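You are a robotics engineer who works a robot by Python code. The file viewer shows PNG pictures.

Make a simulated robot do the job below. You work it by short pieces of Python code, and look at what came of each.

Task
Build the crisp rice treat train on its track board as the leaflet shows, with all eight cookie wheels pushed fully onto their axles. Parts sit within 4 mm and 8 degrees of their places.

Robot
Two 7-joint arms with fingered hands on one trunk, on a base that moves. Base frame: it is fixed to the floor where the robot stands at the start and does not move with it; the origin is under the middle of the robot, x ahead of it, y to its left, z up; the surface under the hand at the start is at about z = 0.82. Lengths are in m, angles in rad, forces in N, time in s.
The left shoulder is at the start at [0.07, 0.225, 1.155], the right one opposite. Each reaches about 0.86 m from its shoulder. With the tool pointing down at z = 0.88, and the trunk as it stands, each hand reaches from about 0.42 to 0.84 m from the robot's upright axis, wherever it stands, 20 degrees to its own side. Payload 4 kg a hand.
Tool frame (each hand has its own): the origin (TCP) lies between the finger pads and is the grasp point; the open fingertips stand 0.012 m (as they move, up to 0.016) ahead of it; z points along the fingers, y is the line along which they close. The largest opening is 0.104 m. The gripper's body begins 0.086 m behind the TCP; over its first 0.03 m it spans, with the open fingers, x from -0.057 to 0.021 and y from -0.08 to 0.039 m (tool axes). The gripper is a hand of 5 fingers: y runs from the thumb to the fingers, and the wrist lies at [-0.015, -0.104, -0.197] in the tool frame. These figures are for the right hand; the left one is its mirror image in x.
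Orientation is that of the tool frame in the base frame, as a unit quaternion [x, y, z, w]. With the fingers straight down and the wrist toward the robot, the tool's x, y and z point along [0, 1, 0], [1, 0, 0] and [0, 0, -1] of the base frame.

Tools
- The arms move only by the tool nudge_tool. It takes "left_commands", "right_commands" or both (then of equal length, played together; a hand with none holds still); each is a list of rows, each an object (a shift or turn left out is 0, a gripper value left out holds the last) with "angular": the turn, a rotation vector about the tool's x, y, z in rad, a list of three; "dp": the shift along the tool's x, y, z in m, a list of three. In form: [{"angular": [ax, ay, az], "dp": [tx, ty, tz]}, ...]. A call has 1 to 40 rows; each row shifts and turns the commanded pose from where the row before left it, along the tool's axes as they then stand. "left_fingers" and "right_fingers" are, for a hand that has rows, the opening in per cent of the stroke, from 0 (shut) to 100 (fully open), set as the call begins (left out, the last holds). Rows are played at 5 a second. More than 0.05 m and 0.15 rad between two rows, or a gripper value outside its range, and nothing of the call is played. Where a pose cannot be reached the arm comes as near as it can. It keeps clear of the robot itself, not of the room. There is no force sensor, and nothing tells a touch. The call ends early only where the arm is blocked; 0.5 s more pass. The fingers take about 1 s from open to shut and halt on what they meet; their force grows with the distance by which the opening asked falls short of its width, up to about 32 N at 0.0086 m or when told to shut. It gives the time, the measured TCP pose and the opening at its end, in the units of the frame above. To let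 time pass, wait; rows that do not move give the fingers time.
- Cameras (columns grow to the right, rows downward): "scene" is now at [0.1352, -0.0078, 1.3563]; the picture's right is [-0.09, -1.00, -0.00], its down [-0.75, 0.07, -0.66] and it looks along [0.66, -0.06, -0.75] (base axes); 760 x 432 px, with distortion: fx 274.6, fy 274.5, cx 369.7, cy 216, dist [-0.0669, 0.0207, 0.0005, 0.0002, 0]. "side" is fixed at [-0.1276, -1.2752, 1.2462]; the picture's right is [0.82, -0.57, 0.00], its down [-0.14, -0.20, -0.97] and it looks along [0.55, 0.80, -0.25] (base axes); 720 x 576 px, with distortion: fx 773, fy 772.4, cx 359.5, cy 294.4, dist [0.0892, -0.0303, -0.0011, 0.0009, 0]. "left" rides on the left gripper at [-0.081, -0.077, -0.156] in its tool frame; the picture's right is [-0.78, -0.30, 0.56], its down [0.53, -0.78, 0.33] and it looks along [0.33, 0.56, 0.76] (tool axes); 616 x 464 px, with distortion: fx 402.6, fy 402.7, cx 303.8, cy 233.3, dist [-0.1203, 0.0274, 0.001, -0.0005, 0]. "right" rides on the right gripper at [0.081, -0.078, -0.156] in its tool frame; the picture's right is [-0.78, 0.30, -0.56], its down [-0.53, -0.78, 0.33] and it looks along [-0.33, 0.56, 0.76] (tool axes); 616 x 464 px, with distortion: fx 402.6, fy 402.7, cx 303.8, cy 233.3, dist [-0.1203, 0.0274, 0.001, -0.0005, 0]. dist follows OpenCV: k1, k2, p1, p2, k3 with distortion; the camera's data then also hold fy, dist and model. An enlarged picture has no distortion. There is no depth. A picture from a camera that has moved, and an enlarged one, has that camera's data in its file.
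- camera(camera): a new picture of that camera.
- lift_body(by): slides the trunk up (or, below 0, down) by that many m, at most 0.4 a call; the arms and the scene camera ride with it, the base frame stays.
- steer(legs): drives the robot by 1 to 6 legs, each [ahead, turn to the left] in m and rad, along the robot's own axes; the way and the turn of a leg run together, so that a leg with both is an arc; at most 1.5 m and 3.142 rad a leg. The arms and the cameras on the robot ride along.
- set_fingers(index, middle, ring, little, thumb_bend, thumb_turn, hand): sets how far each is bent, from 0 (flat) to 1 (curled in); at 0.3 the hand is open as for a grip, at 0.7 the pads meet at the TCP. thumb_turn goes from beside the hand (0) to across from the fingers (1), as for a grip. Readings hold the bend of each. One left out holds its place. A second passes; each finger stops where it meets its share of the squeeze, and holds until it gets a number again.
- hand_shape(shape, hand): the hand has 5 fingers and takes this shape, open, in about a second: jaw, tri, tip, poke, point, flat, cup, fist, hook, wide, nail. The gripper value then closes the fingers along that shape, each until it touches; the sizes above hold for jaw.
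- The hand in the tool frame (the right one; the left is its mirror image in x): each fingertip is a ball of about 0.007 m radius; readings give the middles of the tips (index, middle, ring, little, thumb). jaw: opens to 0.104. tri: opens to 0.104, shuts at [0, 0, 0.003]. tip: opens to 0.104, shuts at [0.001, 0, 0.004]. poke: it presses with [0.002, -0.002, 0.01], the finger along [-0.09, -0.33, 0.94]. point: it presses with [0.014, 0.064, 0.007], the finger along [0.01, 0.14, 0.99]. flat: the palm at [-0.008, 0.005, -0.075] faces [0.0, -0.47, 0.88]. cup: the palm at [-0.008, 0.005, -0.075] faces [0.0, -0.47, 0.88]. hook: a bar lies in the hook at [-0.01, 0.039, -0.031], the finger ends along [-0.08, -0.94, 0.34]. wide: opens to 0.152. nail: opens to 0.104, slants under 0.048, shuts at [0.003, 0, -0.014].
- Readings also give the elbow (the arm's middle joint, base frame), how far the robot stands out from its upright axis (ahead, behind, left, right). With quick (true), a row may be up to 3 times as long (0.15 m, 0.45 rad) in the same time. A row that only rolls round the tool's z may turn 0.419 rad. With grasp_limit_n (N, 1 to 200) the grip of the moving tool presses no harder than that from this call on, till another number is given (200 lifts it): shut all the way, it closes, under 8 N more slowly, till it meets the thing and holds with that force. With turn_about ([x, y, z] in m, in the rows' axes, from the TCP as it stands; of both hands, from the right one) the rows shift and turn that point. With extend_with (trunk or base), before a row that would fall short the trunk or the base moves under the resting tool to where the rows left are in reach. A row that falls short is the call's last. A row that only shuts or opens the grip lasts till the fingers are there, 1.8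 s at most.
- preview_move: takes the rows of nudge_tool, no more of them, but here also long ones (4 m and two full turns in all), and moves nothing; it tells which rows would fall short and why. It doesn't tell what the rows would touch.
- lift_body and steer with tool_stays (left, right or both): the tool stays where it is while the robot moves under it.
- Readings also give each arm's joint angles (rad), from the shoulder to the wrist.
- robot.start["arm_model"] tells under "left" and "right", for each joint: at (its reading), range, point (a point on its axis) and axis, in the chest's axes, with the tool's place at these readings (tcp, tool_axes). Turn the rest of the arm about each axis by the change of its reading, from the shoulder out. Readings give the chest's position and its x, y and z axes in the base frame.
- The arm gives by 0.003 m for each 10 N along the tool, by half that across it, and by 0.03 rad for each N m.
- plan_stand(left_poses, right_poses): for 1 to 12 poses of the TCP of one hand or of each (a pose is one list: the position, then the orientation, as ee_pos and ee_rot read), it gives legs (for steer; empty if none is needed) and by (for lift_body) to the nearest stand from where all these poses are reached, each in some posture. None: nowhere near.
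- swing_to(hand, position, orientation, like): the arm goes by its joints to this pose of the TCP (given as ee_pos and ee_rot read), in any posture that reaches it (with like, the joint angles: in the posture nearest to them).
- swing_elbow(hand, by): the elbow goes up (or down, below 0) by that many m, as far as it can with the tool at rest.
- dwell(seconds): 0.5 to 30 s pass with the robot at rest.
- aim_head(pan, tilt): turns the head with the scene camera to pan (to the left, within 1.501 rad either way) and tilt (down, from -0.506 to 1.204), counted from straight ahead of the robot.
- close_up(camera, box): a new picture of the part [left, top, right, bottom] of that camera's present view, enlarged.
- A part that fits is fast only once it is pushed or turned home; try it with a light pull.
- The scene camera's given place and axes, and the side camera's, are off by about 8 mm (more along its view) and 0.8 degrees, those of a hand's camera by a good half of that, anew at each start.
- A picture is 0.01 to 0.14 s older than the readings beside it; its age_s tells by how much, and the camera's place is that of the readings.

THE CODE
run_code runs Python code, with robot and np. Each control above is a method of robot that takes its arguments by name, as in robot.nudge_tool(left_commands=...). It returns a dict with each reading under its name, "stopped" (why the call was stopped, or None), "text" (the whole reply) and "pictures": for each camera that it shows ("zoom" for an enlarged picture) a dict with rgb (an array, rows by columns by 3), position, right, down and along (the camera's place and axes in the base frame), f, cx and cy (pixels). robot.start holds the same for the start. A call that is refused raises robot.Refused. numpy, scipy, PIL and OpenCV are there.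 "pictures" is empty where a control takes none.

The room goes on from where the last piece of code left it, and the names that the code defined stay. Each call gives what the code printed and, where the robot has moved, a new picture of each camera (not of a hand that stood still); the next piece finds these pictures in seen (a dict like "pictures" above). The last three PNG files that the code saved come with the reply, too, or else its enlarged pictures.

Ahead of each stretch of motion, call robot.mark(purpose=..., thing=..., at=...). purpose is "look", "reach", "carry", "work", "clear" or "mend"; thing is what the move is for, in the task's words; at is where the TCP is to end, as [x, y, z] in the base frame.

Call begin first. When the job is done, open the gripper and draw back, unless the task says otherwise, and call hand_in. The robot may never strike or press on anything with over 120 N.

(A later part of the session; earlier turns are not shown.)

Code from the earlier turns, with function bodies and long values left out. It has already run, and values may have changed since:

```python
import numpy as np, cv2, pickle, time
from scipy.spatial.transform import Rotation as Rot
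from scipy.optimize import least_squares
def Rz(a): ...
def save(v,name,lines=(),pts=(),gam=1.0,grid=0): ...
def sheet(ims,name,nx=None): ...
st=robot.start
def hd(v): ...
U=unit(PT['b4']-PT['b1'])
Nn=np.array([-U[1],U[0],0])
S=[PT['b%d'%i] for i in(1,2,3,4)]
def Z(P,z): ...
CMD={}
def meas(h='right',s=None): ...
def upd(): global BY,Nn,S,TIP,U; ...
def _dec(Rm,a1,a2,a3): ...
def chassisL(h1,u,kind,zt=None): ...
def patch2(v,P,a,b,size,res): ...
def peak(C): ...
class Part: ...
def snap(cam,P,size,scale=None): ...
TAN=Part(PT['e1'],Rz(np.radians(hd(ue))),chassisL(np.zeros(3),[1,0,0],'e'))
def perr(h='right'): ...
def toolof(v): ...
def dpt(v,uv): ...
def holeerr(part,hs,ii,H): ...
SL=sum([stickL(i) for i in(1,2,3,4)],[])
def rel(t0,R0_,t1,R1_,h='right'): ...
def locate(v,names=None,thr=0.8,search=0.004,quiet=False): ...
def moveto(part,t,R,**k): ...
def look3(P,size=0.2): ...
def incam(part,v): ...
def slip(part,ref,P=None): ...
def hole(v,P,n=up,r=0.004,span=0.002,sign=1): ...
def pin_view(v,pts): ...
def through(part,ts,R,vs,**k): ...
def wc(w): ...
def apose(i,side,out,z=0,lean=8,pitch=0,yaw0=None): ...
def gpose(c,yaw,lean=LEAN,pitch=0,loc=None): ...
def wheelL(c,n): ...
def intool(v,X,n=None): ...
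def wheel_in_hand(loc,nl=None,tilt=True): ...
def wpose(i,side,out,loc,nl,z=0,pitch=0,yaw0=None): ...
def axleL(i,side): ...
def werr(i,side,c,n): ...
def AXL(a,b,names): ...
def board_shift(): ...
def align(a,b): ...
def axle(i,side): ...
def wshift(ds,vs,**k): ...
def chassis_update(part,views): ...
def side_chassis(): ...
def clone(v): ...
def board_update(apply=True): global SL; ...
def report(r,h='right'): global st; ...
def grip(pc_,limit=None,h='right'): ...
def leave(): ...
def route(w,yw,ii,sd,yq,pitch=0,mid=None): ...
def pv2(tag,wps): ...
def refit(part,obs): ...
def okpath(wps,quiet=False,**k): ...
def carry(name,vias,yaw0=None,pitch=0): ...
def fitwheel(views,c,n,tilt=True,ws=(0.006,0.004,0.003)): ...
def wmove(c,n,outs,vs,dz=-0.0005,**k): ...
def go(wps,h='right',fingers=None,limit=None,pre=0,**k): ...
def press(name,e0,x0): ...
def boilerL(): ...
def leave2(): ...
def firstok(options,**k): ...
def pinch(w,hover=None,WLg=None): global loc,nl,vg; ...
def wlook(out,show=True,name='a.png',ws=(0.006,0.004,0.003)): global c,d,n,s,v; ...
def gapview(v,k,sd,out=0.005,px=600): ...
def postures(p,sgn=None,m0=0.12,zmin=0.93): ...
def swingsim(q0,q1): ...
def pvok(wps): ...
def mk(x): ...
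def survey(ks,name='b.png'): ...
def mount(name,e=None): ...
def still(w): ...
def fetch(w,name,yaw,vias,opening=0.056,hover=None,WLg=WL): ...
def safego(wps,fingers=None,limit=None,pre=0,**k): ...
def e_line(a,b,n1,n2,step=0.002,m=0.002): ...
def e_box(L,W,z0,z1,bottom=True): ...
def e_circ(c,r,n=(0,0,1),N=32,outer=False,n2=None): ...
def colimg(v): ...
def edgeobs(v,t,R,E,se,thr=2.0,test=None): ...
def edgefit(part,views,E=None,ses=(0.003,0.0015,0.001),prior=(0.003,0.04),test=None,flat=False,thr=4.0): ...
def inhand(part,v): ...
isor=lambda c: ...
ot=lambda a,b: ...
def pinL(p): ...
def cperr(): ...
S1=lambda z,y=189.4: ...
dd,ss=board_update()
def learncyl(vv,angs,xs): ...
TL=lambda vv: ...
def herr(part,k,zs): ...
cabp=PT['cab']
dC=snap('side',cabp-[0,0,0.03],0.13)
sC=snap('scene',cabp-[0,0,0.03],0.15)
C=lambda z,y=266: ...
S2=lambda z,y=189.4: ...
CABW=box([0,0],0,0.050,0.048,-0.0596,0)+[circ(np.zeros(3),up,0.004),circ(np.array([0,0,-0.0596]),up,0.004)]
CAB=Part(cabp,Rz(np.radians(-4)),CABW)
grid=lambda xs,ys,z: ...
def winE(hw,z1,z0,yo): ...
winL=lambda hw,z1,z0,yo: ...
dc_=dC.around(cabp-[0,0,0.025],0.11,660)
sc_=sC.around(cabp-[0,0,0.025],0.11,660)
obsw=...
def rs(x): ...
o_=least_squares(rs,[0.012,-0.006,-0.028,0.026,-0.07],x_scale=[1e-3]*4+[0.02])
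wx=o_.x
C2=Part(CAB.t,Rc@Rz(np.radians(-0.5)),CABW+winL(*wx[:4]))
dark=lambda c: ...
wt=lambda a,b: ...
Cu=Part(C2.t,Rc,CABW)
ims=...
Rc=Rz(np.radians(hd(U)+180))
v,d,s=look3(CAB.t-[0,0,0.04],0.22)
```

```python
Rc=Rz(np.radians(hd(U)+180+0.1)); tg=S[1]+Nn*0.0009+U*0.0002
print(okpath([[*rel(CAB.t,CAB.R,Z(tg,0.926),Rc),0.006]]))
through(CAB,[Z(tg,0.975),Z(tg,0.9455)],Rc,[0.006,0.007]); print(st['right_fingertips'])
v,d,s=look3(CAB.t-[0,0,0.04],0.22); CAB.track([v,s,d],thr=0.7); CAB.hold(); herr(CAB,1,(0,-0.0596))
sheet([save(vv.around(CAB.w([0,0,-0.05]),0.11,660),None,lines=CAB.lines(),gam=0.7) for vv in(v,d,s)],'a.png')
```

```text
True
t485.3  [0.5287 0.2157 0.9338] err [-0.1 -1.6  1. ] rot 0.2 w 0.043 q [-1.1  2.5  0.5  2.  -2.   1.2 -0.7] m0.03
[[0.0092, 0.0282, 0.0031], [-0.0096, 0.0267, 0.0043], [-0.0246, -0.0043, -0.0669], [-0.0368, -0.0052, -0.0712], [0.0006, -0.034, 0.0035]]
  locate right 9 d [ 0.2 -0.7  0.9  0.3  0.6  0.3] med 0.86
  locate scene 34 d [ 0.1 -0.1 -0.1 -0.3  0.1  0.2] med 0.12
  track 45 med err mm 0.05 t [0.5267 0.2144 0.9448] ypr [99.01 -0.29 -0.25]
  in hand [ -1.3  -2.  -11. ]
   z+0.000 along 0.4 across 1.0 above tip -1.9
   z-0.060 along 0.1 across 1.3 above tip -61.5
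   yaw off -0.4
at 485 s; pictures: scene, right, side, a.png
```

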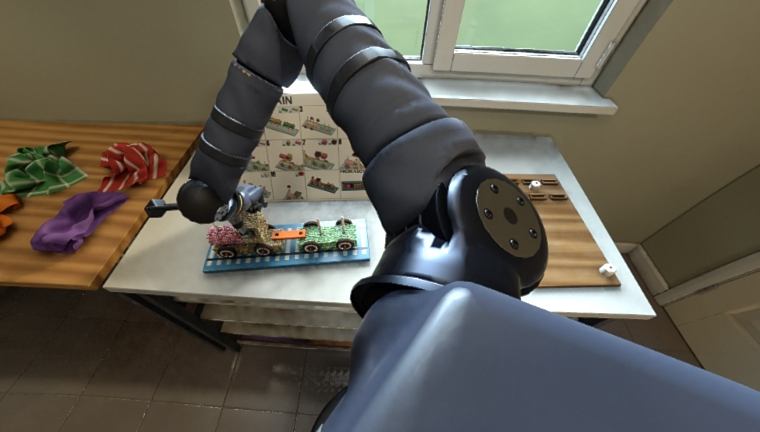

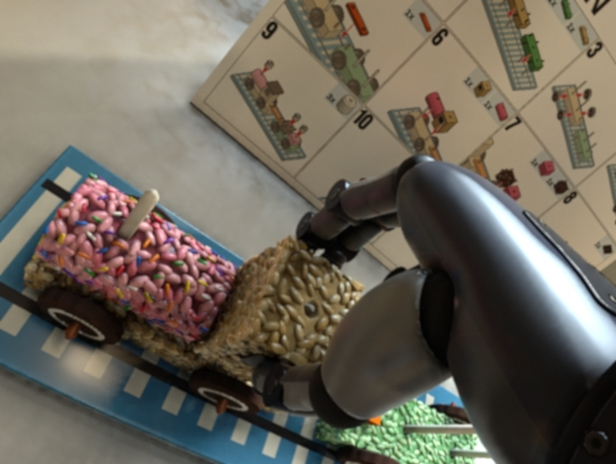

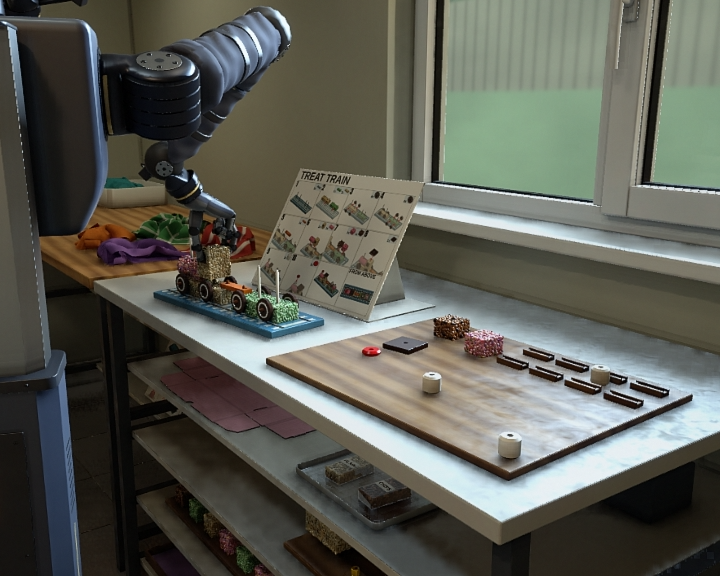

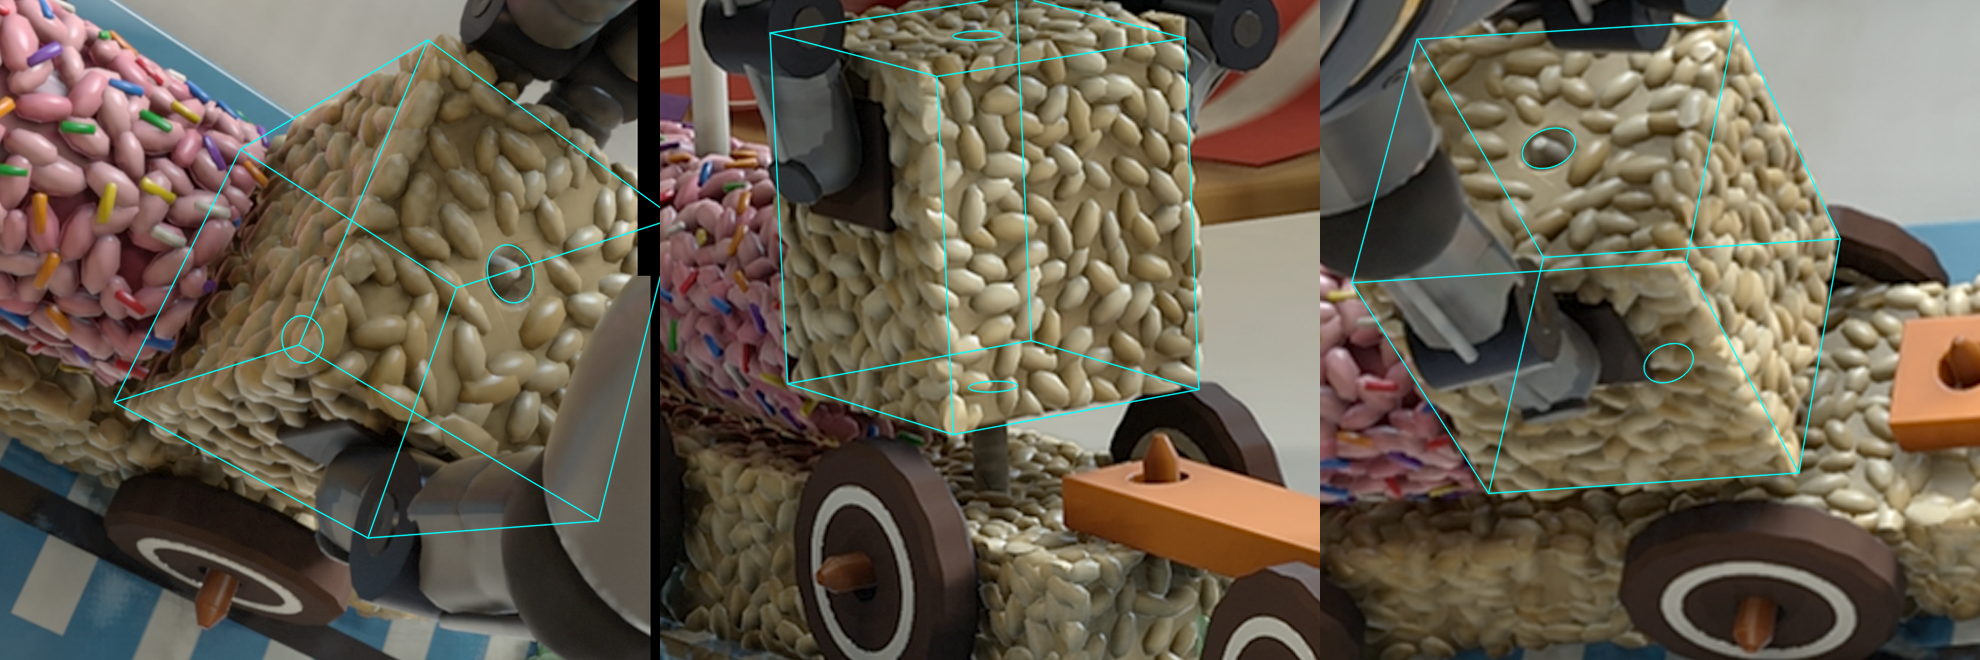

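```python
tt=Z(CAB.t,0.9275); assert okpath([[*rel(CAB.t,CAB.R,tt,CAB.R),0.004]])
through(CAB,[tt],CAB.R,[0.004]); print(st['right_fingertips'])
v,d,s=look3(CAB.t-[0,0,0.04],0.22); CAB.track([v,s,d],thr=0.7); CAB.hold(); herr(CAB,1,(0,-0.0596))
sheet([save(vv.around(CAB.w([0,0,-0.04]),0.11,660),None,lines=CAB.lines(),gam=0.7) for vv in(v,d,s)],'a.png')
```

```text
t486.8  [0.5283 0.2175 0.9264] err [-0.5  0.2 10.9] rot 0.7 w 0.0442 q [-1.1  2.5  0.5  2.  -2.   1.2 -0.7] m0.01
[[0.0092, 0.0282, 0.0031], [-0.0096, 0.0267, 0.0043], [-0.0246, -0.0043, -0.0669], [-0.0368, -0.0052, -0.0712], [-0.0007, -0.0333, 0.0027]]
  locate right 10 d [ 1.2  0.5 -0.2 -0.6  1.   1. ] med 0.84
  locate scene 31 d [-0.1  0.1 -0.1  0.1  0.2  0.3] med 0.12
few matches 0
  in hand [-2.8 -2.1 -1.1]
   z+0.000 along 0.4 across 1.0 above tip -19.2
   z-0.060 along 0.1 across 1.3 above tip -78.8
   yaw off -0.4
at 487 s; pictures: scene, right, side, a.png
```

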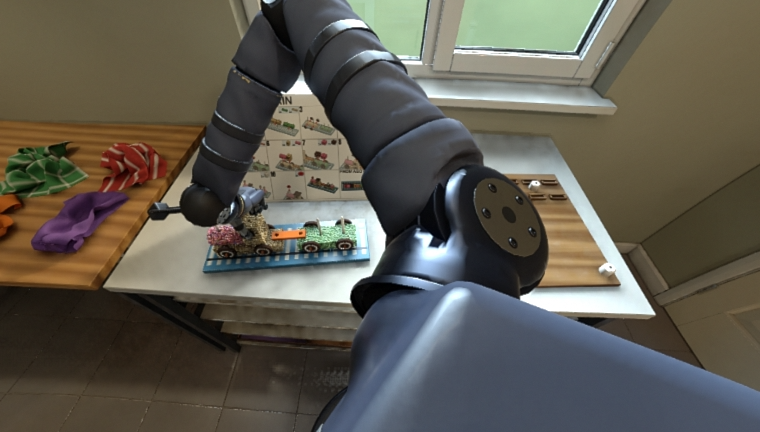

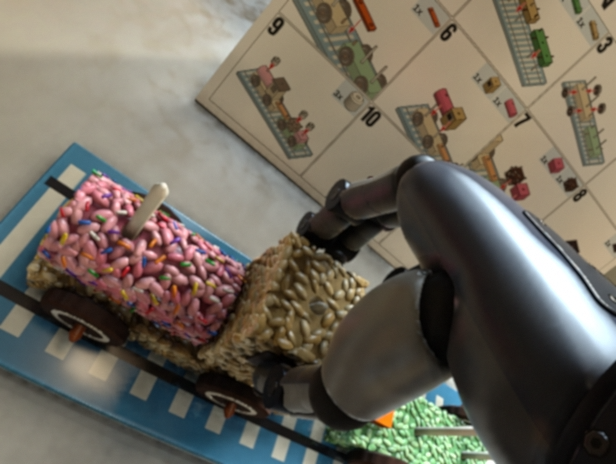

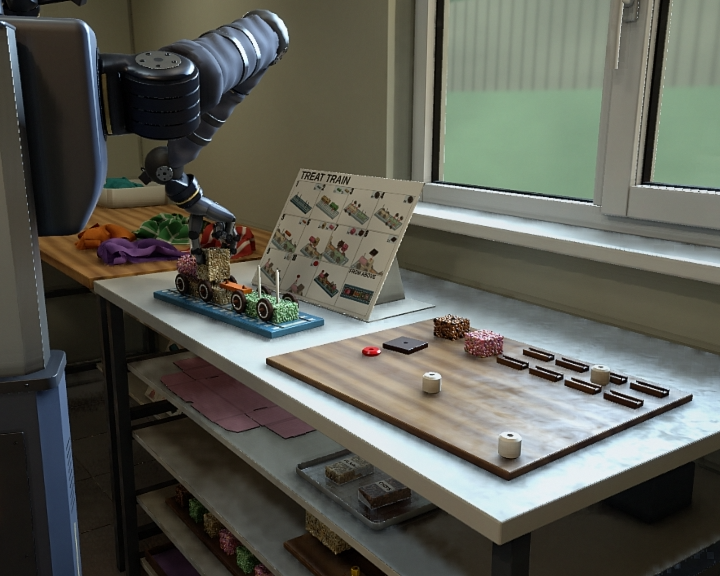

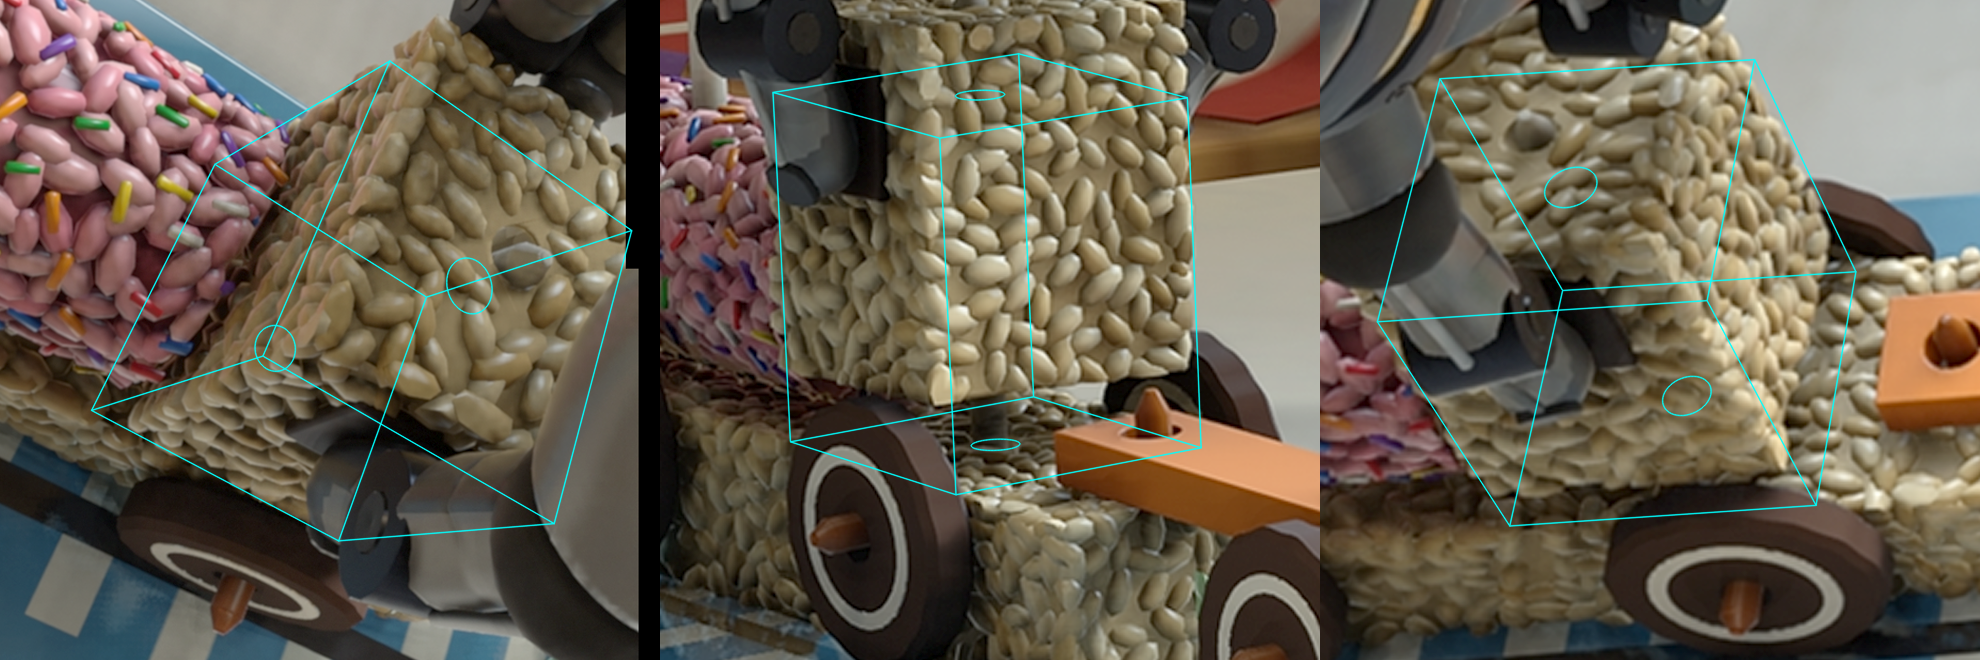

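```python
CAB.t=Z(CAB.t,0.942); CAB.track([v,s,d],thr=0.6,prior=(0.006,0.1)); CAB.hold(); herr(CAB,1,(0,-0.0596)); VP=(v,d,s)
ims=[save(vv.around(CAB.w([0,0,-0.05]),0.1,660),None,lines=CAB.lines(),gam=0.6) for vv in(v,d,s)]
survey([(1,1),(1,-1)])
robot.mark(purpose='mend',thing='cab (caught on a rear wheel)',at=[*CMD['right'][:2],0.931])
c0=CMD['right'].copy(); go([[*c0[:2],c0[2]+0.0145,*c0[3:],0.006]]); print(st['right_fingertips'])
CAB.t=CAB.t+[0,0,0.003]; v,d,s=look3(CAB.t-[0,0,0.04],0.22); CAB.track([v,s,d],thr=0.6,prior=(0.006,0.1)); CAB.hold(); herr(CAB,1,(0,-0.0596))
sheet(ims+[save(vv.around(CAB.w([0,0,-0.05]),0.1,660),None,lines=CAB.lines(),gam=0.6) for vv in(v,d,s)],'a.png',3)
survey([(1,1),(1,-1),(0,-1)],'c.png')
```

```text
track 45 med err mm 0.11 t [0.5274 0.2166 0.9407] ypr [99.41  1.43  2.92]
  in hand [ -1.1  -0.7 -14.3]
   z+0.000 along -1.6 across 2.2 above tip -6.0
   z-0.060 along -0.1 across -0.9 above tip -65.5
   yaw off 0.0
  board moved: stick1 [-0.  0.  0.] stick4 [-0.1  0.   0. ] 27
  track 5 med err mm 0.02 t [0.5269 0.2148 0.867 ] ypr [99.6  0.   0. ]
  track 28 med err mm 0.07 t [0.5504 0.0592 0.8672] ypr [-80.94   0.     0.  ]
  wheel [0.5591 0.2079 0.8608] hd -170.0 tilt 1.4 [19, 9] res 0.51
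1 1  vs axle: out 5.7 along -0.8 up -1.5 mm; yaw 0.4 tilt -1.4
  wheel [0.4986 0.1971 0.8602] hd 9.0 tilt 0.9 [72, 71] res 0.16
1 -1  vs axle: out 5.8 along -0.2 up -2.1 mm; yaw -0.6 tilt -0.9
t487.9  [0.5286 0.2149 0.9311] err [-0.2 -2.4  1.1] rot 0.2 w 0.0441 q [-1.2  2.5  0.6  2.  -2.   1.3 -0.7] m-0.00
[[0.0092, 0.0282, 0.0031], [-0.0096, 0.0267, 0.0043], [-0.0246, -0.0043, -0.0669], [-0.0368, -0.0052, -0.0712], [0.0005, -0.0342, 0.0034]]
  locate right 9 d [ 1.1  0.5  0.3 -0.6  1.   0.2] med 1.11
  locate scene 33 d [ 0.  -0.1  0.  -0.2  0.1  0.1] med 0.1
  track 46 med err mm 0.08 t [0.5274 0.2152 0.945 ] ypr [98.94  0.37  2.85]
  in hand [ -0.   -0.9 -14. ]
   z+0.000 along -0.2 across 1.9 above tip -1.6
   z-0.060 along 0.2 across -1.1 above tip -61.2
   yaw off -0.5
  board moved: stick1 [-0. -0.  0.] stick4 [-0.1 -0.   0. ] 31
  track 5 med err mm 0.04 t [0.5272 0.2146 0.867 ] ypr [100.11   0.     0.  ]
  track 29 med err mm 0.06 t [0.5504 0.0592 0.8672] ypr [-80.94   0.     0.  ]
  wheel [0.5606 0.2082 0.8598] hd -171.6 tilt -1.5 [18, 9] res 0.65
1 1  vs axle: out 6.7 along -1.0 up -2.5 mm; yaw -1.7 tilt 1.5
  wheel [0.4982 0.1971 0.8605] hd 9.0 tilt -0.1 [72, 72] res 0.15
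1 -1  vs axle: out 6.6 along -0.8 up -1.9 mm; yaw -1.1 tilt 0.1
  wheel [0.4849 0.2861 0.8605] hd 9.6 tilt -0.1 [71, 72] res 0.15
0 -1  vs axle: out 4.1 along -0.9 up -1.8 mm; yaw -0.5 tilt 0.1
at 488 s; pictures: scene, right, side, b.png, a.png, c.png
```

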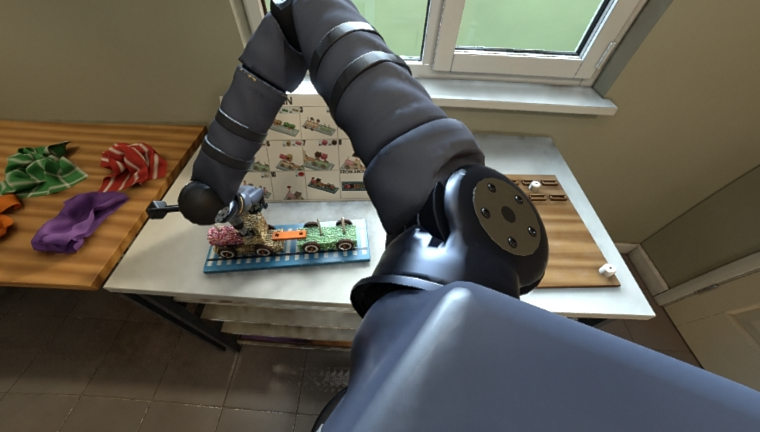

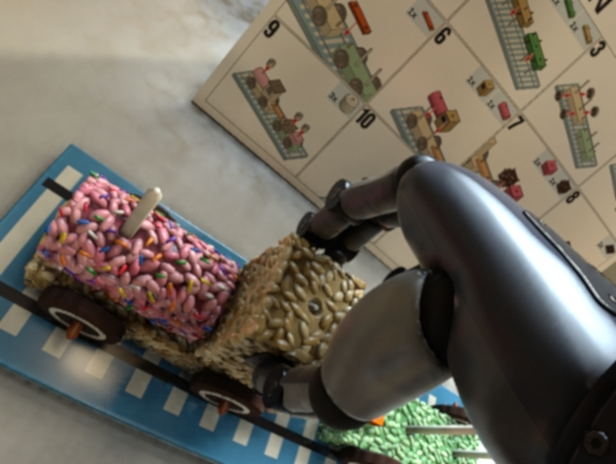

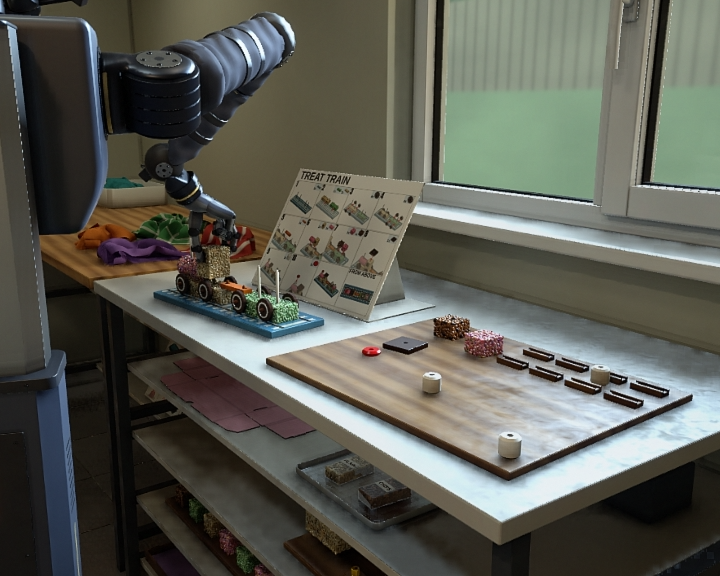

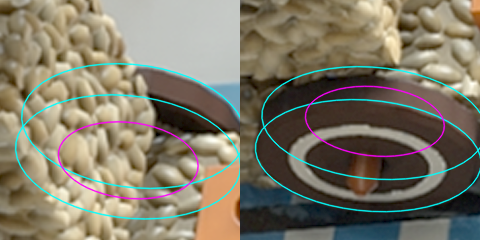

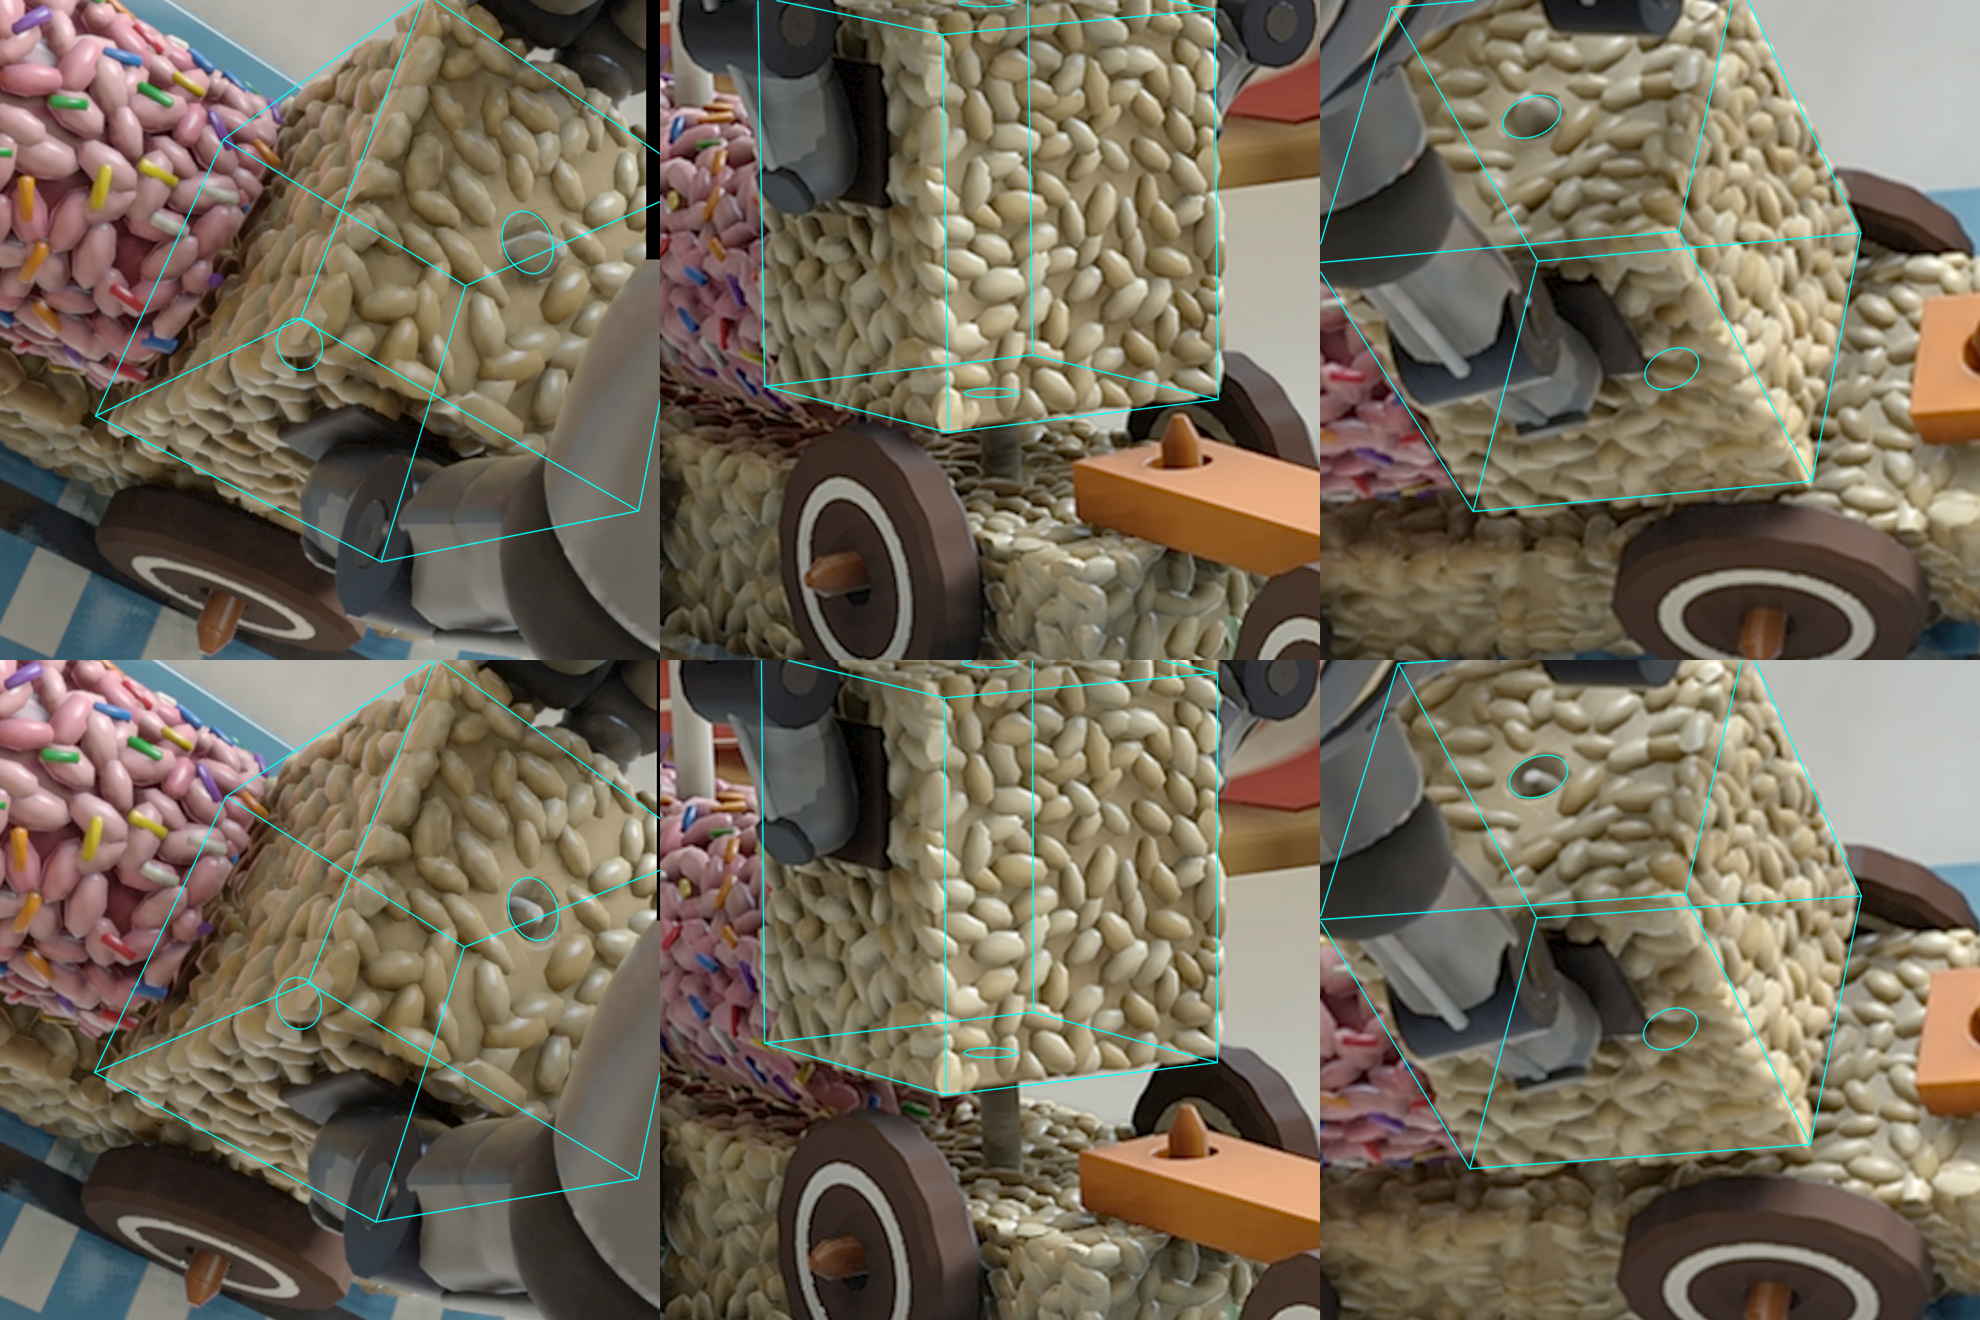

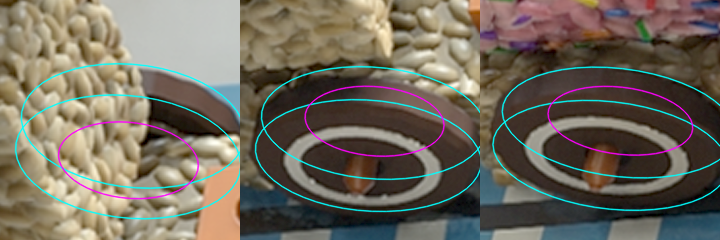

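```python
d3,s3=board_update(); locate(s3); 
TS=Part(np.array([0.5276,0.215,0.867]),Rz(np.radians(99.45)),[])
TS.learn(dd,[[-0.059,y,z] for y in(0.018,0.008) for z in(-0.012,-0.022)],a=(0,0,1),b=(0,1,0),size=0.01)
for vv in(dd,ss): TS.learn(vv,[[x,0.025,z] for x in(-0.048,0.025,0.04) for z in(-0.01,-0.02)],a=(0,0,1),b=(1,0,0),size=0.01)
TS.learn(ss,[[x,y,0.001] for x in(-0.054,-0.04) for y in(0.018,-0.018)],size=0.009)
def tantrack(d3,s3):
    TS.track([d3,s3],flat=True,thr=0.8); TAN.t=TS.t.copy(); TAN.R=TS.R.copy(); print('  tan across at stick1 %.1f stick2 %.1f'%((TS.w([0.082,0,0])-S[0])@Nn*1e3,(TS.t-S[1])@Nn*1e3))
tantrack(d3,s3)
A_=np.array([0.4996,0.1974,0.8605])
sheet([save(vv.around(A_+[0.01,-0.01,0.003],0.085,700),None,gam=0.6,grid=50) for vv in(dd,d3,ss,s3)],'a.png',2)
```

```text
board moved: stick1 [-0. -0.  0.] stick4 [-0.1 -0.   0. ] 31
  locate scene 42 d [ 0.1  0.  -0.1 -0.   0.1 -0.1] med 0.16
  track 15 med err mm 0.02 t [0.5275 0.215  0.867 ] ypr [99.42  0.    0.  ]
  tan across at stick1 1.9 stick2 2.0
at 488 s; pictures: a.png
```

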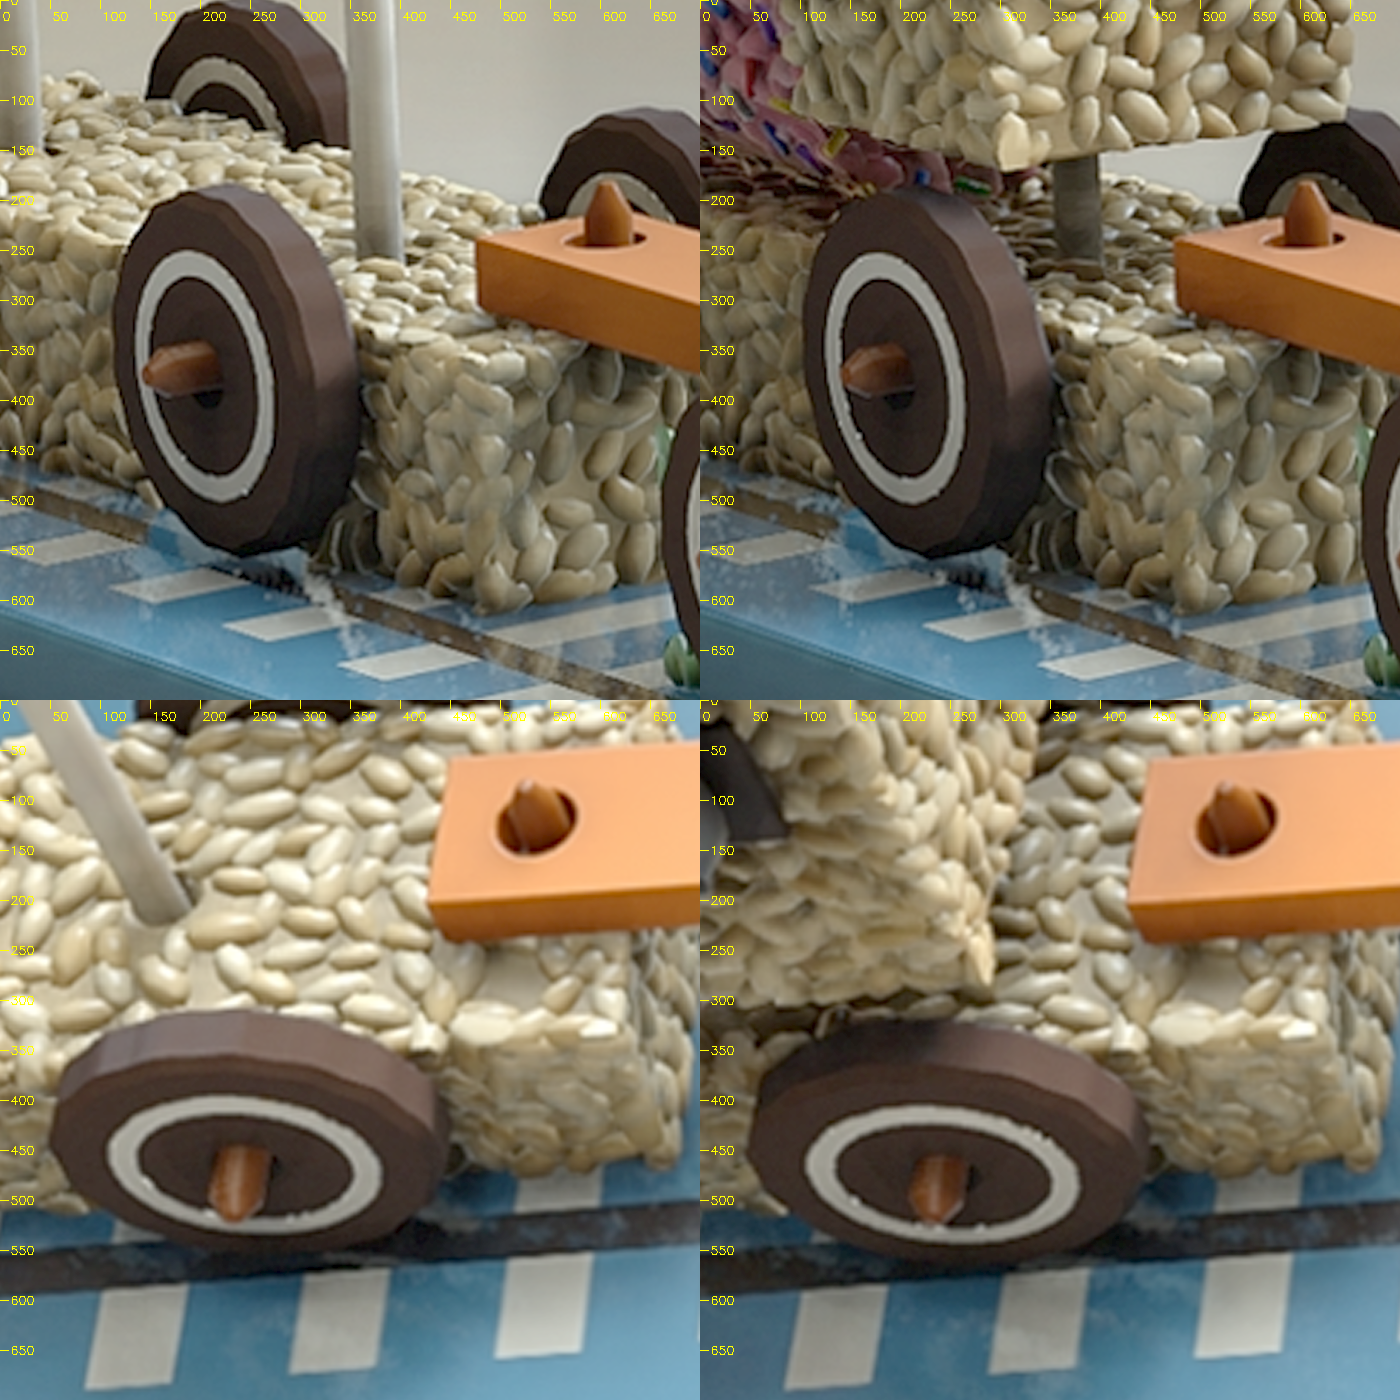

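```python
tg=S[1]+Nn*0.0018; Rc=Rz(np.radians(99.45))
assert okpath([[*rel(CAB.t,CAB.R,Z(tg,0.927),Rc),0.004]])
through(CAB,[Z(tg,0.9455),Z(tg,0.938)],Rc,[0.003,0.003]); print(st['right_fingertips'])
v,d,s=look3(CAB.t-[0,0,0.04],0.22); CAB.track([v,s,d],thr=0.6); CAB.hold(); herr(CAB,1,(0,-0.0596))
sheet([save(vv.around(CAB.w([0,0,-0.05]),0.1,660),None,lines=CAB.lines(),gam=0.6) for vv in(v,d,s)],'a.png')
```

```text
PREVIEW 6 : row 5 (row 5: joint 1, 2 at its end (1 is at the shoulder); short by 0.004 m and 0.0 rad; another posture of the arm reaches the last pose; w
Traceback (most recent call last):
  File "code134", line 2, in <module>
    assert okpath([[*rel(CAB.t,CAB.R,Z(tg,0.927),Rc),0.004]])
           ~~~~~~^^^^^^^^^^^^^^^^^^^^^^^^^^^^^^^^^^^^^^^^^^^^
AssertionError
at 488 s; pictures: scene, side
```

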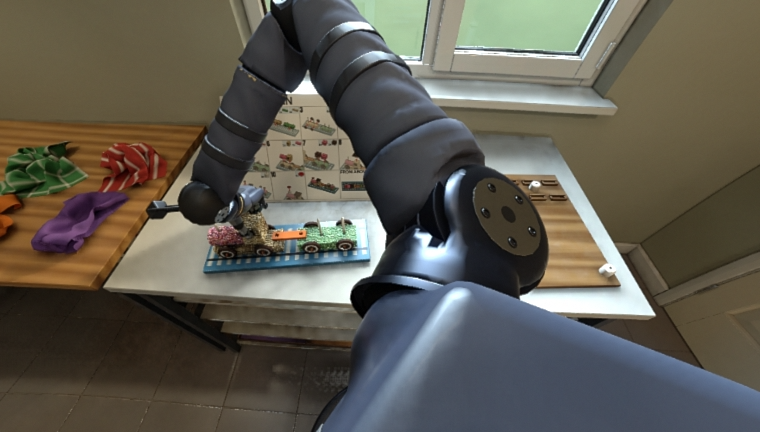

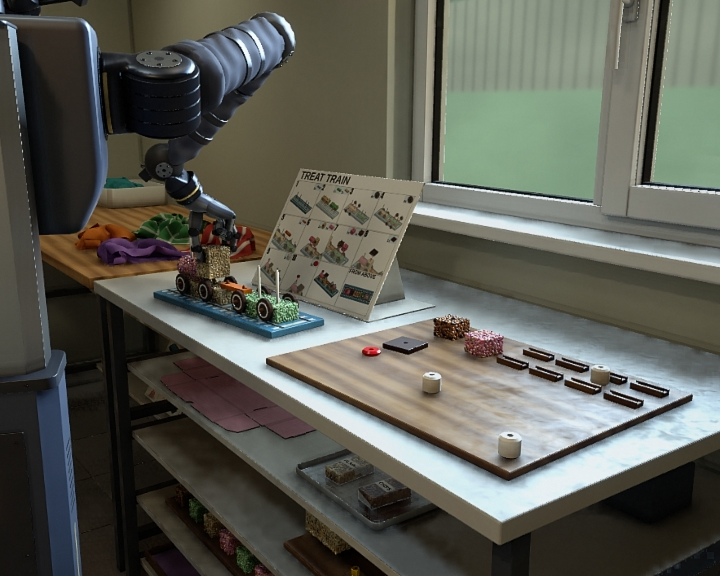

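```python
assert okpath([[*rel(CAB.t,CAB.R,Z(tg,0.9455),Rc),0.003],[*rel(CAB.t,CAB.R,Z(tg,0.9385),Rc),0.003]],blend=0.001,ease=False)
through(CAB,[Z(tg,0.9455),Z(tg,0.9385)],Rc,[0.003,0.003]); print(st['right_fingertips'])
v,d,s=look3(CAB.t-[0,0,0.04],0.22); CAB.track([v,s,d],thr=0.6); CAB.hold(); herr(CAB,1,(0,-0.0596))
sheet([save(vv.around(CAB.w([0,0,-0.05]),0.1,660),None,lines=CAB.lines(),gam=0.6) for vv in(v,d,s)],'a.png')
```

```text
t489.2  [0.5286 0.2156 0.924 ] err [-0.9 -1.7  0.4] rot 0.3 w 0.0441 q [-1.2  2.5  0.6  2.  -2.1  1.3 -0.6] m-0.01
[[0.0092, 0.0282, 0.0031], [-0.0096, 0.0267, 0.0043], [-0.0246, -0.0043, -0.0669], [-0.0368, -0.0052, -0.0712], [0.0005, -0.0342, 0.0034]]
  locate right 9 d [ 1.  -0.7  0.  -0.2  1.   0.7] med 0.69
  locate scene 32 d [-0.1 -0.1 -0.  -0.2  0.4  0.3] med 0.17
  track 40 med err mm 0.10 t [0.5268 0.2145 0.9391] ypr [99.53 -0.14  0.28]
  in hand [ -1.2  -1.  -15.2]
   z+0.000 along 0.3 across 1.1 above tip -7.5
   z-0.060 along 0.2 across 0.9 above tip -67.1
   yaw off 0.1
at 489 s; pictures: scene, right, side, a.png
```

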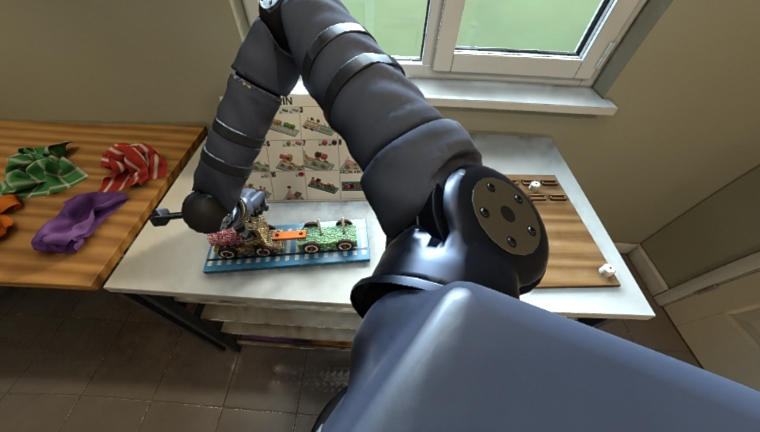

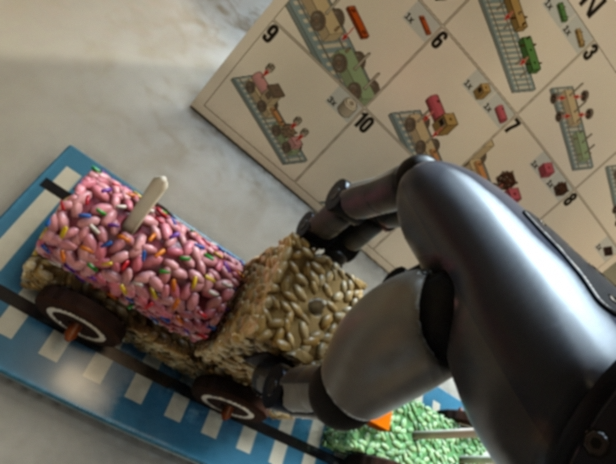

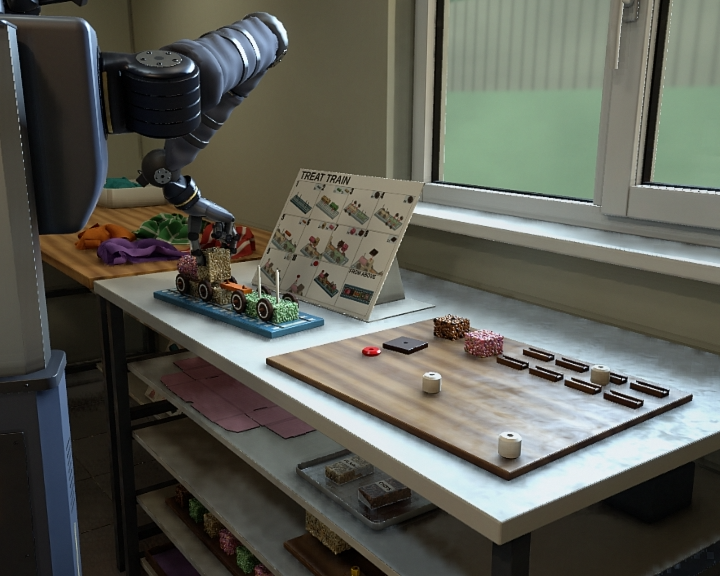

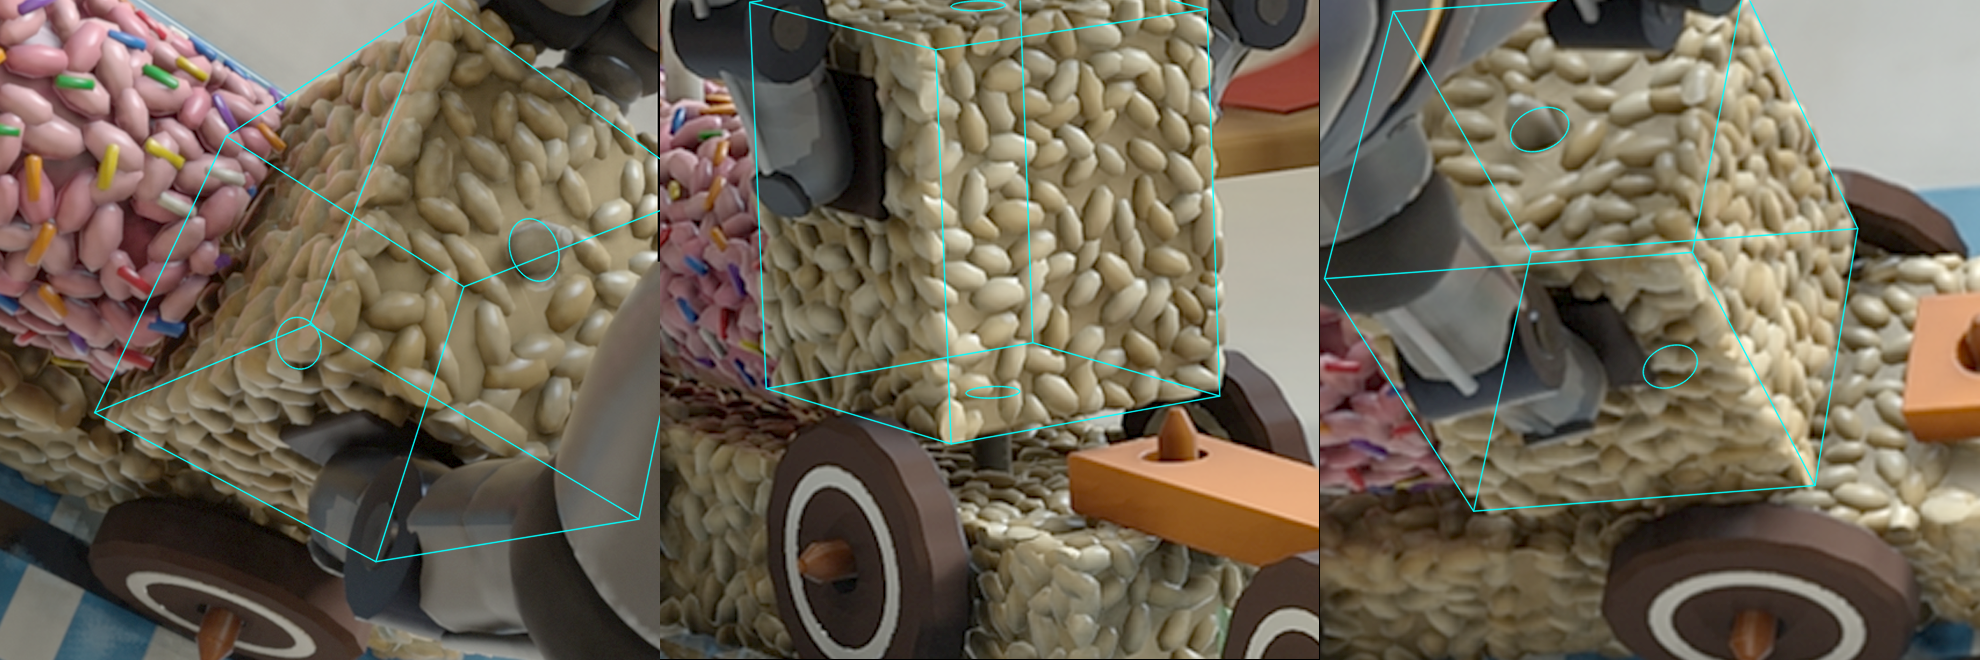

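```python
robot.mark(purpose='carry',thing='cab',at=[*CMD['right'][:2],0.913])
z0=st['chest position'][2]; r=robot.lift_body(by=-0.011); CMD['right'][2]-=0.011; CMD['left'][2]-=0.011; report(r); print(z0,r['chest position'])
CAB.t[2]-=0.011; v,d,s=look3(CAB.t-[0,0,0.04],0.22); CAB.track([v,s,d],thr=0.6); CAB.hold(); herr(CAB,1,(0,-0.0596))
sheet([save(vv.around(CAB.w([0,0,-0.04]),0.11,660),None,lines=CAB.lines(),gam=0.6) for vv in(v,d,s)],'a.png')
```

```text
t490.1  [0.5281 0.2142 0.9143] err [-1.4 -3.1  1.7] rot 0.4 w 0.0436 q [-1.2  2.5  0.5  2.  -2.1  1.3 -0.6] m-0.01
1.2505 [0.061, -0.1465, 1.2392]
  locate right 9 d [ 0.2  0.7  0.2 -0.7  0.3 -0.5] med 0.65
  locate scene 31 d [-0.1  0.  -0.1 -0.1  0.4  0.1] med 0.2
  track 40 med err mm 0.11 t [0.5274 0.2141 0.9288] ypr [100.43  -0.88   0.26]
  in hand [ -0.3   0.2 -14.6]
   z+0.000 along 0.8 across 1.7 above tip -17.8
   z-0.060 along -0.1 across 1.4 above tip -77.4
   yaw off 1.0
at 490 s; pictures: scene, right, left, side, a.png
```

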